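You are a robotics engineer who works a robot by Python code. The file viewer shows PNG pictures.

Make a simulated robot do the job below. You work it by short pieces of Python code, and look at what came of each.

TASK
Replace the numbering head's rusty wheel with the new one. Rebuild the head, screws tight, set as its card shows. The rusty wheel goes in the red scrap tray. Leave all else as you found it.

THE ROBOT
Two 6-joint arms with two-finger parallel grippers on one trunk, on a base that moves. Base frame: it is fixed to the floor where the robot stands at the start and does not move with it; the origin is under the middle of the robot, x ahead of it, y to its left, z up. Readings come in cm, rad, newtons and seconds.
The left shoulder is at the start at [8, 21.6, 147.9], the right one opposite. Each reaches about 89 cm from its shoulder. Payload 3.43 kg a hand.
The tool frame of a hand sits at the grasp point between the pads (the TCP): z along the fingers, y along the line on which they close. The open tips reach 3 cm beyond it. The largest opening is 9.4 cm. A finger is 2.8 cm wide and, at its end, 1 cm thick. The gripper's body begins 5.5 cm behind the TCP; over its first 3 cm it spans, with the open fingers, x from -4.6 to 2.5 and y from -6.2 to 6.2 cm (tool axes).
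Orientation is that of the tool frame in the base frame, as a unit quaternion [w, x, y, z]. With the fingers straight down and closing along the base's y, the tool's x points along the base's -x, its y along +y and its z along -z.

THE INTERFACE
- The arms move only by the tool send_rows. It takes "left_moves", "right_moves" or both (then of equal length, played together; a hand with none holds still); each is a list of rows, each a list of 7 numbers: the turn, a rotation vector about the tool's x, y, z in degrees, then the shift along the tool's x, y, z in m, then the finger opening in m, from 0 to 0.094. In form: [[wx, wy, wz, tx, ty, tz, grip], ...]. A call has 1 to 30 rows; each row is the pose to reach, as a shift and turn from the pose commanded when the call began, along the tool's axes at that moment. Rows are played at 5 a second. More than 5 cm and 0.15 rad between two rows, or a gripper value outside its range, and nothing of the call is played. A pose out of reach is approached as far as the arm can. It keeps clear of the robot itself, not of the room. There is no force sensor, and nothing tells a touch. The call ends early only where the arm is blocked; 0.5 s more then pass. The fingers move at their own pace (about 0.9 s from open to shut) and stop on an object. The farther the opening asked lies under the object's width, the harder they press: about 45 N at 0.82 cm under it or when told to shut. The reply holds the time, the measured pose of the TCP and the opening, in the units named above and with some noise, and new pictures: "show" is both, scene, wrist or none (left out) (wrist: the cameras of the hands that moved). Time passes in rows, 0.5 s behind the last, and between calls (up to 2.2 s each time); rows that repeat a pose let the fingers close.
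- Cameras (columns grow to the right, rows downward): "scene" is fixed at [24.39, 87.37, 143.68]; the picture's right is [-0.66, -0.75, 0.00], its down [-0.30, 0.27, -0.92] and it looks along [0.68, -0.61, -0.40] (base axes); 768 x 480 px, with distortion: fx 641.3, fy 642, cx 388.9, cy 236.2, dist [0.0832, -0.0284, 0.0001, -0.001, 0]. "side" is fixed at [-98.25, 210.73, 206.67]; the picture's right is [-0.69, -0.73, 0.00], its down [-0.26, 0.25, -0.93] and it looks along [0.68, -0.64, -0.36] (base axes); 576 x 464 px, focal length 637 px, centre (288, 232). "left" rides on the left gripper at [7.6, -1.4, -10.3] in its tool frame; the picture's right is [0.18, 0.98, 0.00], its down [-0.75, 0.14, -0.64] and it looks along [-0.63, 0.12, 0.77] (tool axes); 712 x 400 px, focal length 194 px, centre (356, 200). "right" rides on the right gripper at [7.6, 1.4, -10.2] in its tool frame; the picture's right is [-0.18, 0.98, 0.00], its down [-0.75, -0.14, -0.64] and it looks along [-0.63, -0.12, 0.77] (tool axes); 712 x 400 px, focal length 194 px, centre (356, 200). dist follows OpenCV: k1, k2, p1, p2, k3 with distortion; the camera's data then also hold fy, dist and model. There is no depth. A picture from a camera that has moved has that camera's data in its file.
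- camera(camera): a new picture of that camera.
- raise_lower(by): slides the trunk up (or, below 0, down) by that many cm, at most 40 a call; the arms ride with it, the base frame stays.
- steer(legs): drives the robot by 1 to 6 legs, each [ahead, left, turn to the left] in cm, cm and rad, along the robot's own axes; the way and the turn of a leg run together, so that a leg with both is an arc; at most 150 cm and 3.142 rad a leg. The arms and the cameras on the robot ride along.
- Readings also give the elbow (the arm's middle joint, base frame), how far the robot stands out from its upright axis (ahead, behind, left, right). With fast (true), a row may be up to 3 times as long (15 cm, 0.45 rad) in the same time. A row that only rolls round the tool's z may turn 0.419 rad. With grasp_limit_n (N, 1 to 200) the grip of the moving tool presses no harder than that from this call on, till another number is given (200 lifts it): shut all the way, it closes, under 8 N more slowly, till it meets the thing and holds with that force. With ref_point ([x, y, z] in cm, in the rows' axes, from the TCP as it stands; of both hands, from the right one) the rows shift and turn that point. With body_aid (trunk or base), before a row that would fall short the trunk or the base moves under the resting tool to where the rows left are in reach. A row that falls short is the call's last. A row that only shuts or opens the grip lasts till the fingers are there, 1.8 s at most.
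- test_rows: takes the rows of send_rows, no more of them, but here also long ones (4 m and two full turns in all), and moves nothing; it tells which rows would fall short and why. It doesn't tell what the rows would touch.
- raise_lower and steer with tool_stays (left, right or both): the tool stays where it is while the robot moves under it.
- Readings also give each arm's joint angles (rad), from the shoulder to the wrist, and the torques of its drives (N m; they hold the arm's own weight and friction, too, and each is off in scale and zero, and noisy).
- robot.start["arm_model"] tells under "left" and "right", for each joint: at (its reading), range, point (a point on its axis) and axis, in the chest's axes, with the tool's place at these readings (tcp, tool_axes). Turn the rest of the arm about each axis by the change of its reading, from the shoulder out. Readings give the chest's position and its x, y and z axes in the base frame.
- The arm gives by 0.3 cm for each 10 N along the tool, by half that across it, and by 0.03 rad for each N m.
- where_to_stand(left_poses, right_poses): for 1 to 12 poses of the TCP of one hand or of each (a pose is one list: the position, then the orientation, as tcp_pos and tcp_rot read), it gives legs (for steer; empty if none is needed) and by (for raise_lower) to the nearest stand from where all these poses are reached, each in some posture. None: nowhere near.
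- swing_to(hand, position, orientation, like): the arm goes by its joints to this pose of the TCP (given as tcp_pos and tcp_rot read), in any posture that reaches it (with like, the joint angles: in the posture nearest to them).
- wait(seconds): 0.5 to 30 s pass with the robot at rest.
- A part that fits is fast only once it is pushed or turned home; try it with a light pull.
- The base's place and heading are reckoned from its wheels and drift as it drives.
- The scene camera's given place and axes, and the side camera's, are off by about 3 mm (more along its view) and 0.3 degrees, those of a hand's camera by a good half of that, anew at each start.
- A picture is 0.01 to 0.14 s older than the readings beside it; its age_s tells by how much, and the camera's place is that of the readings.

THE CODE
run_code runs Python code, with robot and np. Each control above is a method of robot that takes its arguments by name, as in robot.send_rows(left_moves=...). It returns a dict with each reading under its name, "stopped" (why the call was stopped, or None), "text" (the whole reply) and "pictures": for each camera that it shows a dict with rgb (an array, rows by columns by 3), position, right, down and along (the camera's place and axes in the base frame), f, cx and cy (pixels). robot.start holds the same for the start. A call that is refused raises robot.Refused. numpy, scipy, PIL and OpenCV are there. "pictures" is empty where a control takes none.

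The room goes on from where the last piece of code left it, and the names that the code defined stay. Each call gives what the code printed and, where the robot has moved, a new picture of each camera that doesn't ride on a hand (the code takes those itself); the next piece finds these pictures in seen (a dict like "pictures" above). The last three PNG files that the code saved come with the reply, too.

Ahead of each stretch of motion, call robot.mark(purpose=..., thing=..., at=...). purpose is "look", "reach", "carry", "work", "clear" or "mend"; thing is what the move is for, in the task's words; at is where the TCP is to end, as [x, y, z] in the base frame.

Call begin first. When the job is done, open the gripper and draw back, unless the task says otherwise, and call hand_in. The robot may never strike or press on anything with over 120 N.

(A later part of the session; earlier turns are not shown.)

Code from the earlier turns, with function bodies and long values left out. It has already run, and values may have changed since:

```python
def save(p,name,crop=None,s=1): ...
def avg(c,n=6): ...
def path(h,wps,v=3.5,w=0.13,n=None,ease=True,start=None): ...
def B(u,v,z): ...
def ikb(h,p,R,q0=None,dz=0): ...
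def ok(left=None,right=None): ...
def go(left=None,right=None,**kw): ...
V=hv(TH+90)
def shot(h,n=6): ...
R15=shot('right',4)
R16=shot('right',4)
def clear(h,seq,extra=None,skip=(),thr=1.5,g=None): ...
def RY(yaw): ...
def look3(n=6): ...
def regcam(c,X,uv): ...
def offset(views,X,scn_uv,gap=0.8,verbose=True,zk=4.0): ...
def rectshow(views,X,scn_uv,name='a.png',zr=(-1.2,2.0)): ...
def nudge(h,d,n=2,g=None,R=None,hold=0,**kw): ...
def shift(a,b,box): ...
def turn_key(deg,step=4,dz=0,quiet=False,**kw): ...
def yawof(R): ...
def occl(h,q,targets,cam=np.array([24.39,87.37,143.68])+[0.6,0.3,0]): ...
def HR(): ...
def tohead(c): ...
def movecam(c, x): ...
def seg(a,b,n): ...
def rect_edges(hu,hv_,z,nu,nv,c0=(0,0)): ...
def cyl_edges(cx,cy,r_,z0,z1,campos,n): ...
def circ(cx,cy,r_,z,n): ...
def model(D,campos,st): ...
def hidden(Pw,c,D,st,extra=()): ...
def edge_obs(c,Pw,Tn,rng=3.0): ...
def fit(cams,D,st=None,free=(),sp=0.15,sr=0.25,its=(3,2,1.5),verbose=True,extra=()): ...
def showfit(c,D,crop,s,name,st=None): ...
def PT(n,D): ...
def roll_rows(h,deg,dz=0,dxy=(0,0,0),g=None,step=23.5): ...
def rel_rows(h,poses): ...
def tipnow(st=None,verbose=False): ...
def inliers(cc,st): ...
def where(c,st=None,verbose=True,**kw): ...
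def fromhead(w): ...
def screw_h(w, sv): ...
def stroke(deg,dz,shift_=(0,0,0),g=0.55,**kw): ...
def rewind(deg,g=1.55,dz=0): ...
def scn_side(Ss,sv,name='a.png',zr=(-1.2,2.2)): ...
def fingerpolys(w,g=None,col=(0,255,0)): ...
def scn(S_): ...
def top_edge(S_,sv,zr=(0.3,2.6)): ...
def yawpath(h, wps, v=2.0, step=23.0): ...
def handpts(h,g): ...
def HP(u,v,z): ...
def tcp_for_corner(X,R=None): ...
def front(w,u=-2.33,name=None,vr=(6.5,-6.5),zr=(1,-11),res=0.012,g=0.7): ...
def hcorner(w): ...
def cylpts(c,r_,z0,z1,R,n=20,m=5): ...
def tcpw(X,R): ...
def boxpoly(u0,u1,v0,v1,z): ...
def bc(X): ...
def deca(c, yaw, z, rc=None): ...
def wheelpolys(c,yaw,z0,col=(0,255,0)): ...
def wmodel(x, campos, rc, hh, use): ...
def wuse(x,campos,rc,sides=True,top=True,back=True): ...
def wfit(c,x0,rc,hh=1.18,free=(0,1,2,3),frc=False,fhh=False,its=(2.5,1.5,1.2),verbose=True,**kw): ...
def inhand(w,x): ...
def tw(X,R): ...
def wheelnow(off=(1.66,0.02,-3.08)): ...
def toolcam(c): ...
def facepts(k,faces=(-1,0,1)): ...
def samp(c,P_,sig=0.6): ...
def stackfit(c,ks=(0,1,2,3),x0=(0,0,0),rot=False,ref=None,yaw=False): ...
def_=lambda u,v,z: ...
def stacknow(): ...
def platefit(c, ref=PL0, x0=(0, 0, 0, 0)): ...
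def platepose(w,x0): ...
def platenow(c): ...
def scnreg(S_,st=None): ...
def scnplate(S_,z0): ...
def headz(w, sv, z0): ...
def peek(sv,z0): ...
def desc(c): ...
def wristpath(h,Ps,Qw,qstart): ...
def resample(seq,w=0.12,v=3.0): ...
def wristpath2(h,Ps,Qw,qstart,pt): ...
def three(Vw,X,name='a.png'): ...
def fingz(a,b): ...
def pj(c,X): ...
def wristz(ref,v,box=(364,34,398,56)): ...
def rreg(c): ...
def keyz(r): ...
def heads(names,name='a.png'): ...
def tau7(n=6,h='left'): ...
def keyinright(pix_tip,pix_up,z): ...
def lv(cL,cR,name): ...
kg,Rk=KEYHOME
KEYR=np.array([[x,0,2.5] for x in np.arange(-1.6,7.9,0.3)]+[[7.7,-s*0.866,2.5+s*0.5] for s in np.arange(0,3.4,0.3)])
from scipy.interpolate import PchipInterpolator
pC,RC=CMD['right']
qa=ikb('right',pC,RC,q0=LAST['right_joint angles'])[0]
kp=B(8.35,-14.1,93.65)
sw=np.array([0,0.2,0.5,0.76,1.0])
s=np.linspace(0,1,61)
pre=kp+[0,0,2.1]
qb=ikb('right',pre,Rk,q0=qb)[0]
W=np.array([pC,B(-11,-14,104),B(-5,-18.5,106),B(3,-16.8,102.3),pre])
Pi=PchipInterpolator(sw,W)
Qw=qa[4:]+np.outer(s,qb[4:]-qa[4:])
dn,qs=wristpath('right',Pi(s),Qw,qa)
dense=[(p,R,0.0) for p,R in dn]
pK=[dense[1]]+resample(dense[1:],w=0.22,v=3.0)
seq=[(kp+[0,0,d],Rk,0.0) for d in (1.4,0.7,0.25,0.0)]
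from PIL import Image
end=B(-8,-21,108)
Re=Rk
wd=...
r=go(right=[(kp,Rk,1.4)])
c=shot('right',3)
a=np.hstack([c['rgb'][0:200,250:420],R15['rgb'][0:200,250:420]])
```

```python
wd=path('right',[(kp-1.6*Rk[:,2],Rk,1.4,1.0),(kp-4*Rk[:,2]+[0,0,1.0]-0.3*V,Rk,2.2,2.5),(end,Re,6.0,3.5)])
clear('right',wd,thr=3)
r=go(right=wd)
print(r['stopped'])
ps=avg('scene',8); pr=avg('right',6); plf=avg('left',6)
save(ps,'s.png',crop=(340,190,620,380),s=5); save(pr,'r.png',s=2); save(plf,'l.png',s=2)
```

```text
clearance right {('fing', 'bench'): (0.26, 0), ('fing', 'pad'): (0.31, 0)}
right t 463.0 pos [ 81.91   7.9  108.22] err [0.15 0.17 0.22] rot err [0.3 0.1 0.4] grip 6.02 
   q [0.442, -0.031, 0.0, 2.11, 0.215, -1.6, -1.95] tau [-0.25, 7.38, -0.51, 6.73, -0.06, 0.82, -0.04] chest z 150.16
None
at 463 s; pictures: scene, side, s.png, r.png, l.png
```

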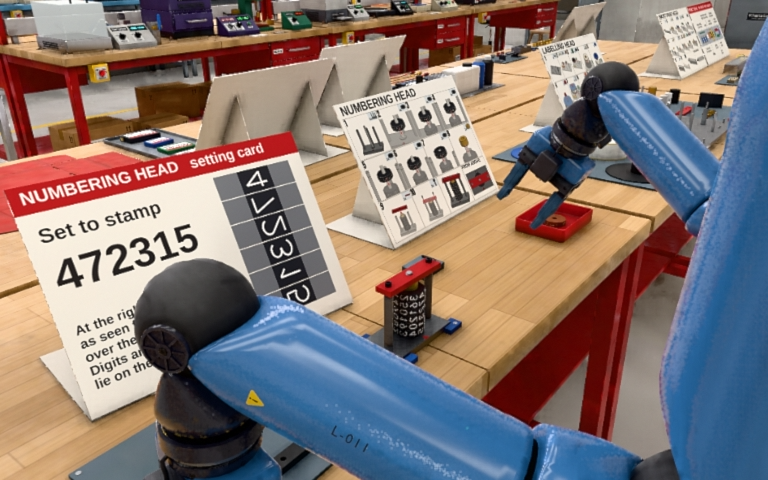

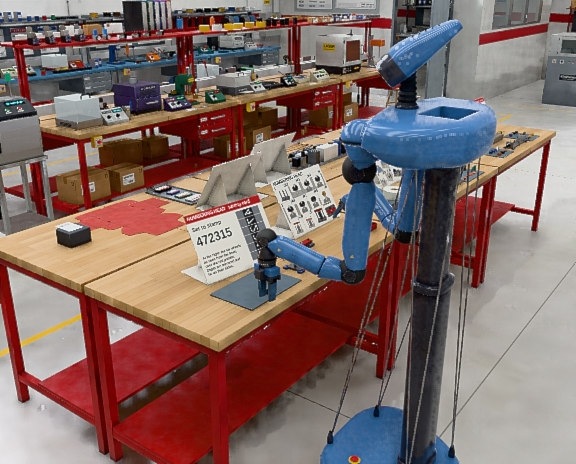

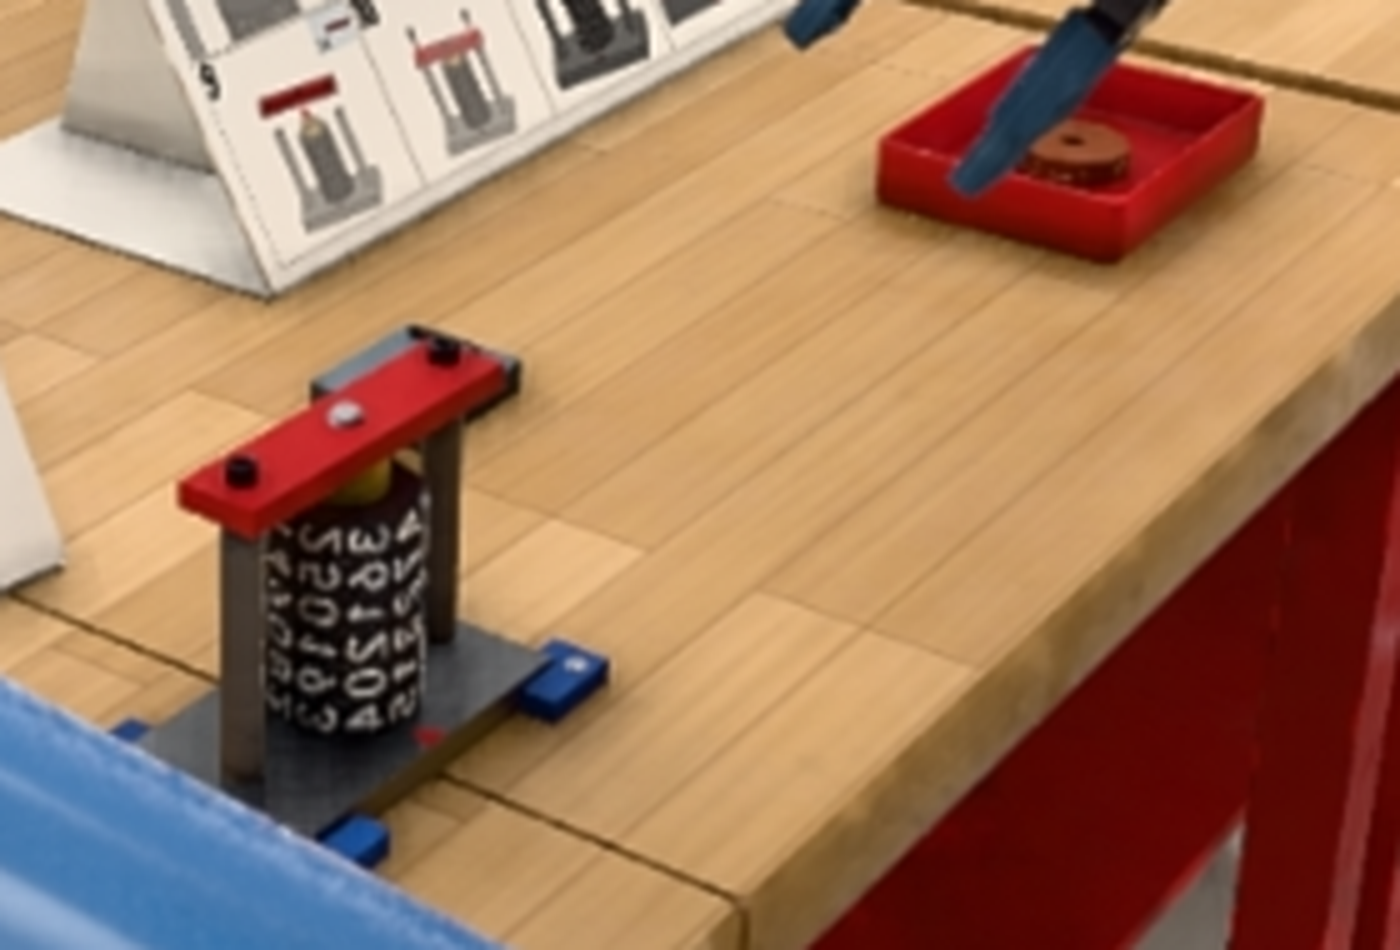

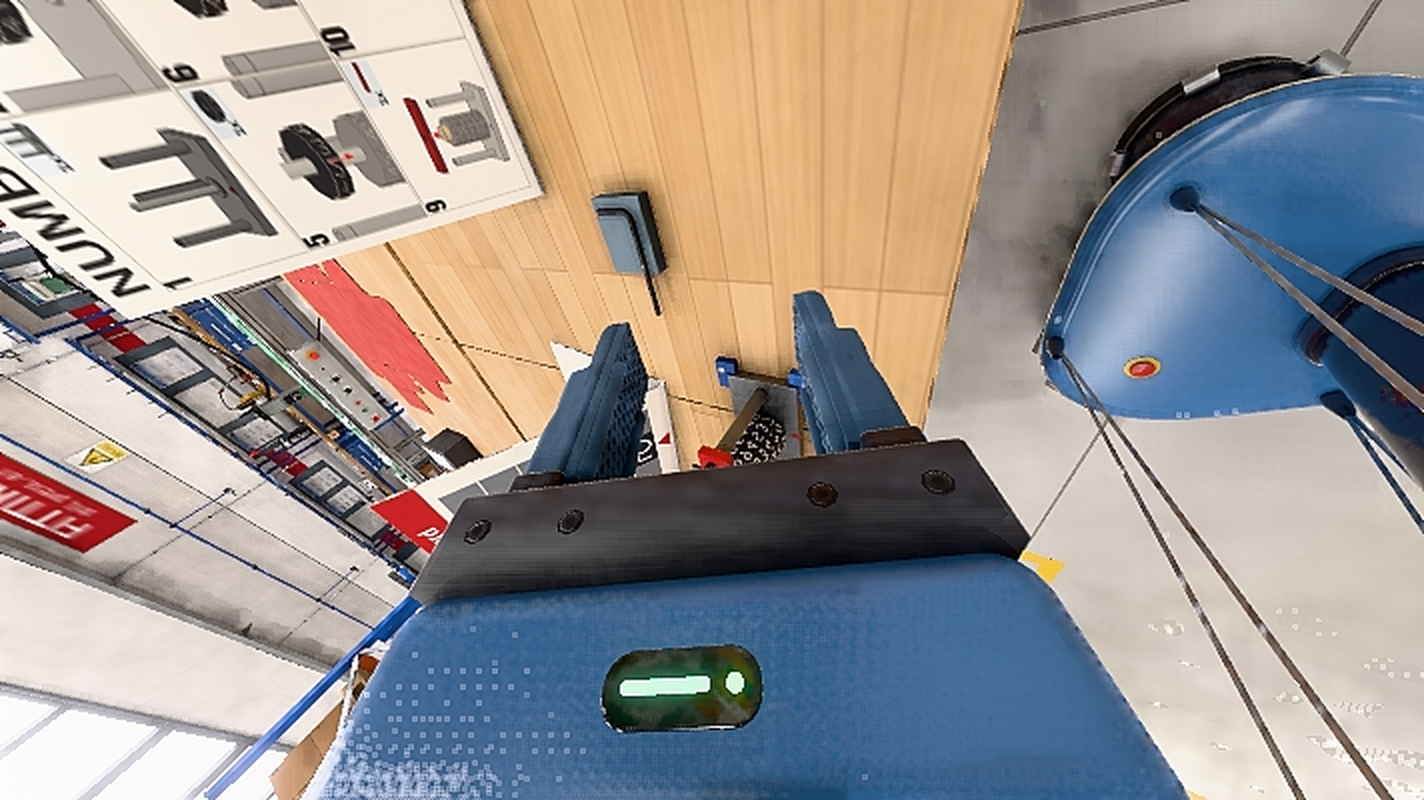

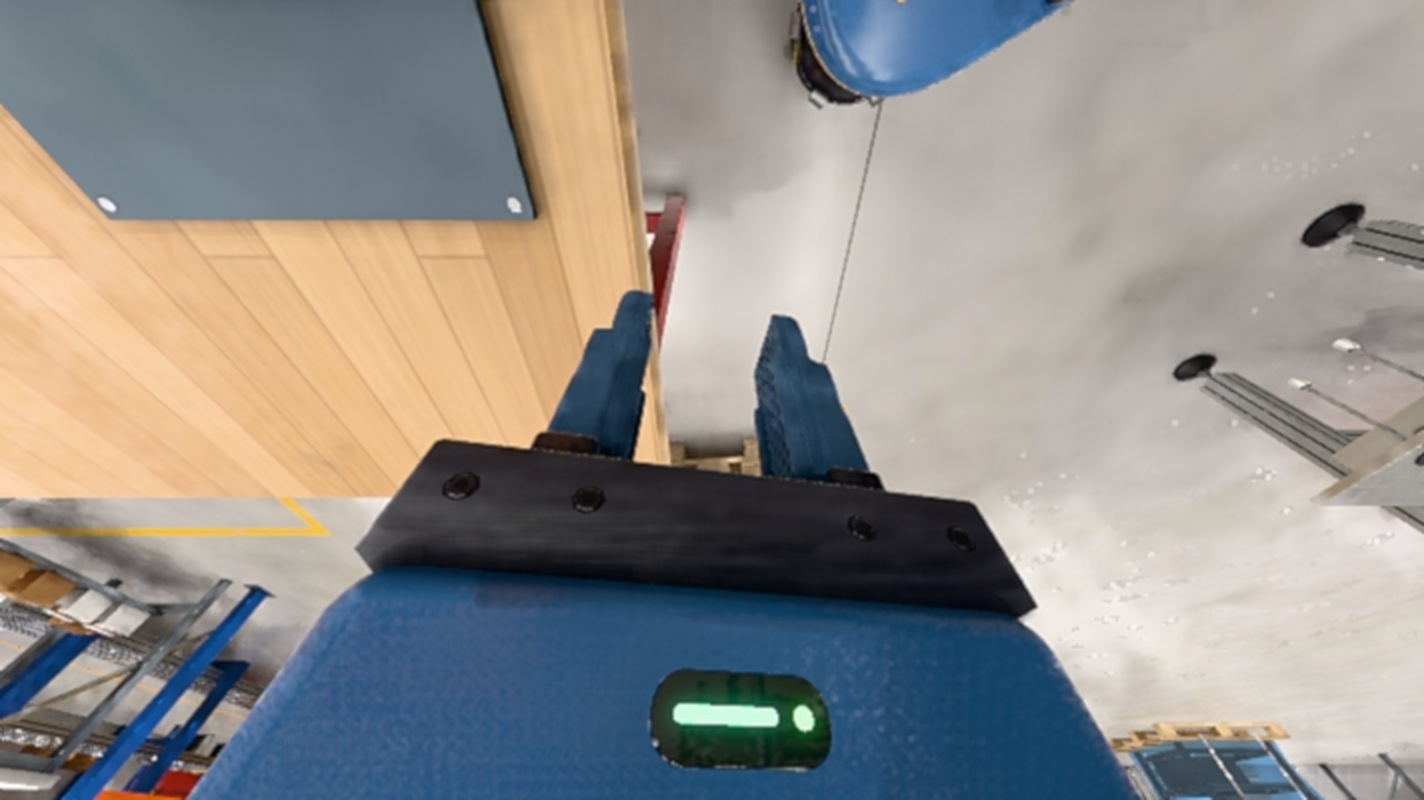

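```python
s0=robot.start['pictures']['scene']['rgb']
a=np.vstack([s0[60:420,200:740],np.clip(ps['rgb'],0,255).astype(np.uint8)[60:420,200:740]])
Image.fromarray(a).resize((1080,1440),Image.BICUBIC).save('cmp.png')
b=np.hstack([s0[245:365,360:470],np.clip(ps['rgb'],0,255).astype(np.uint8)[245:365,360:470]])
Image.fromarray(b).resize((220*7,840),Image.BICUBIC).save('cmp2.png')
```

```text
at 463 s; pictures: cmp.png, cmp2.png
```

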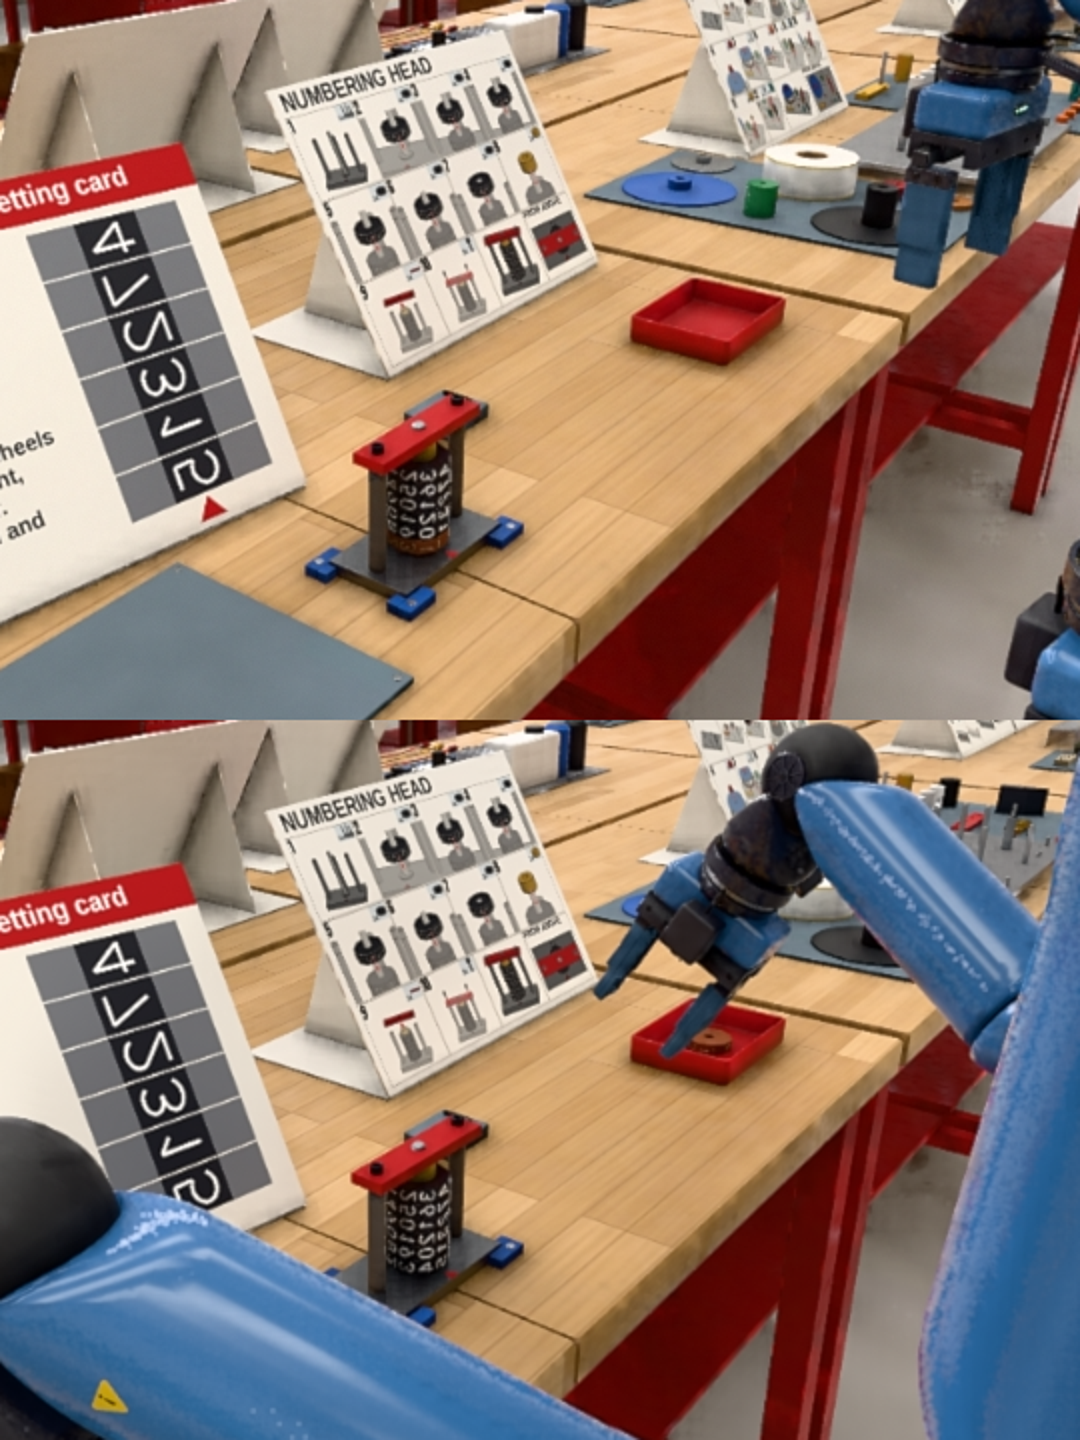

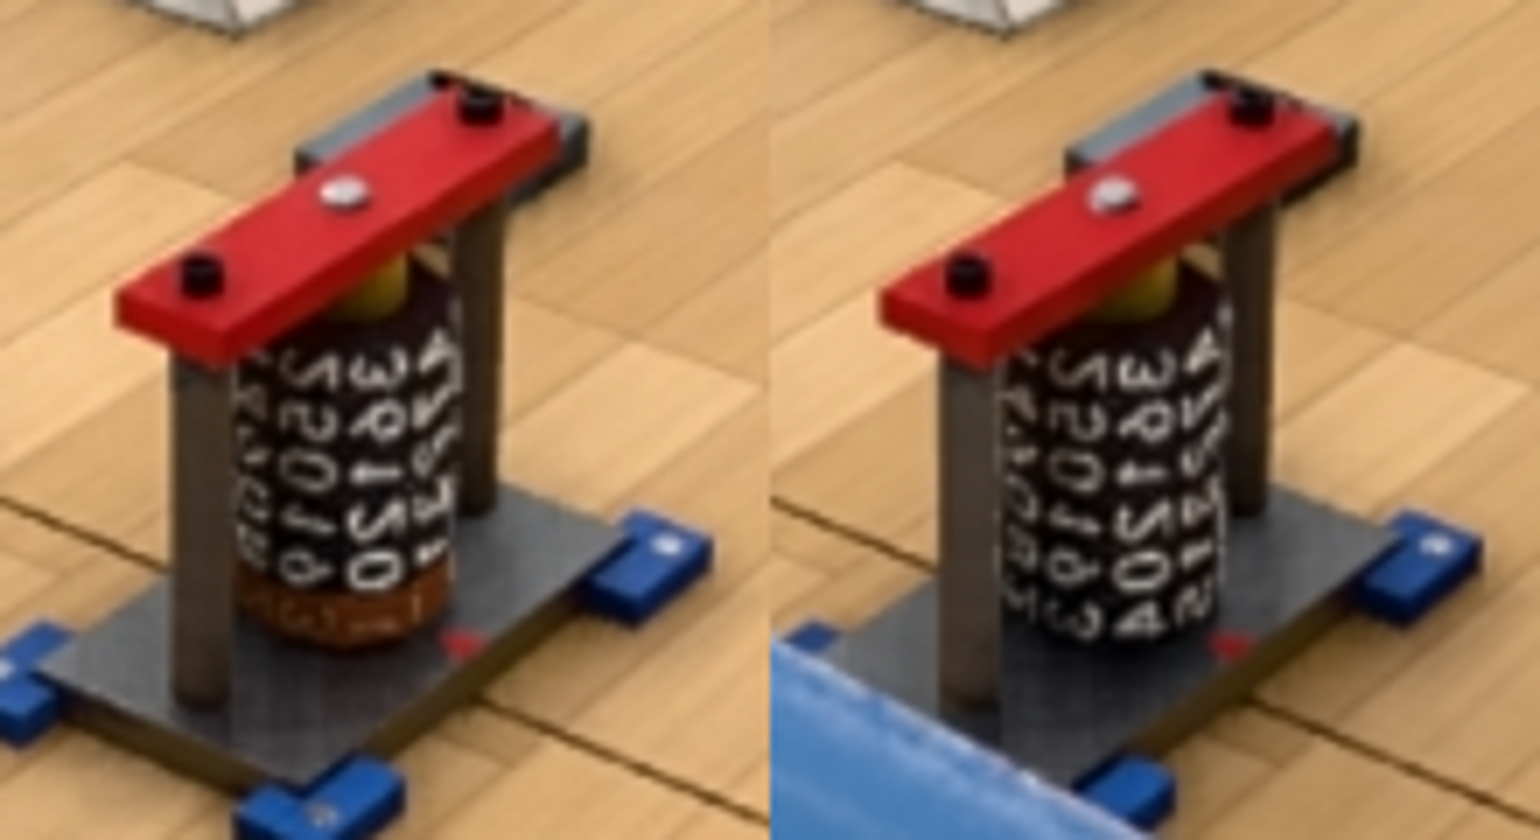

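Request:
hand_in()

```text
Handed in.
```

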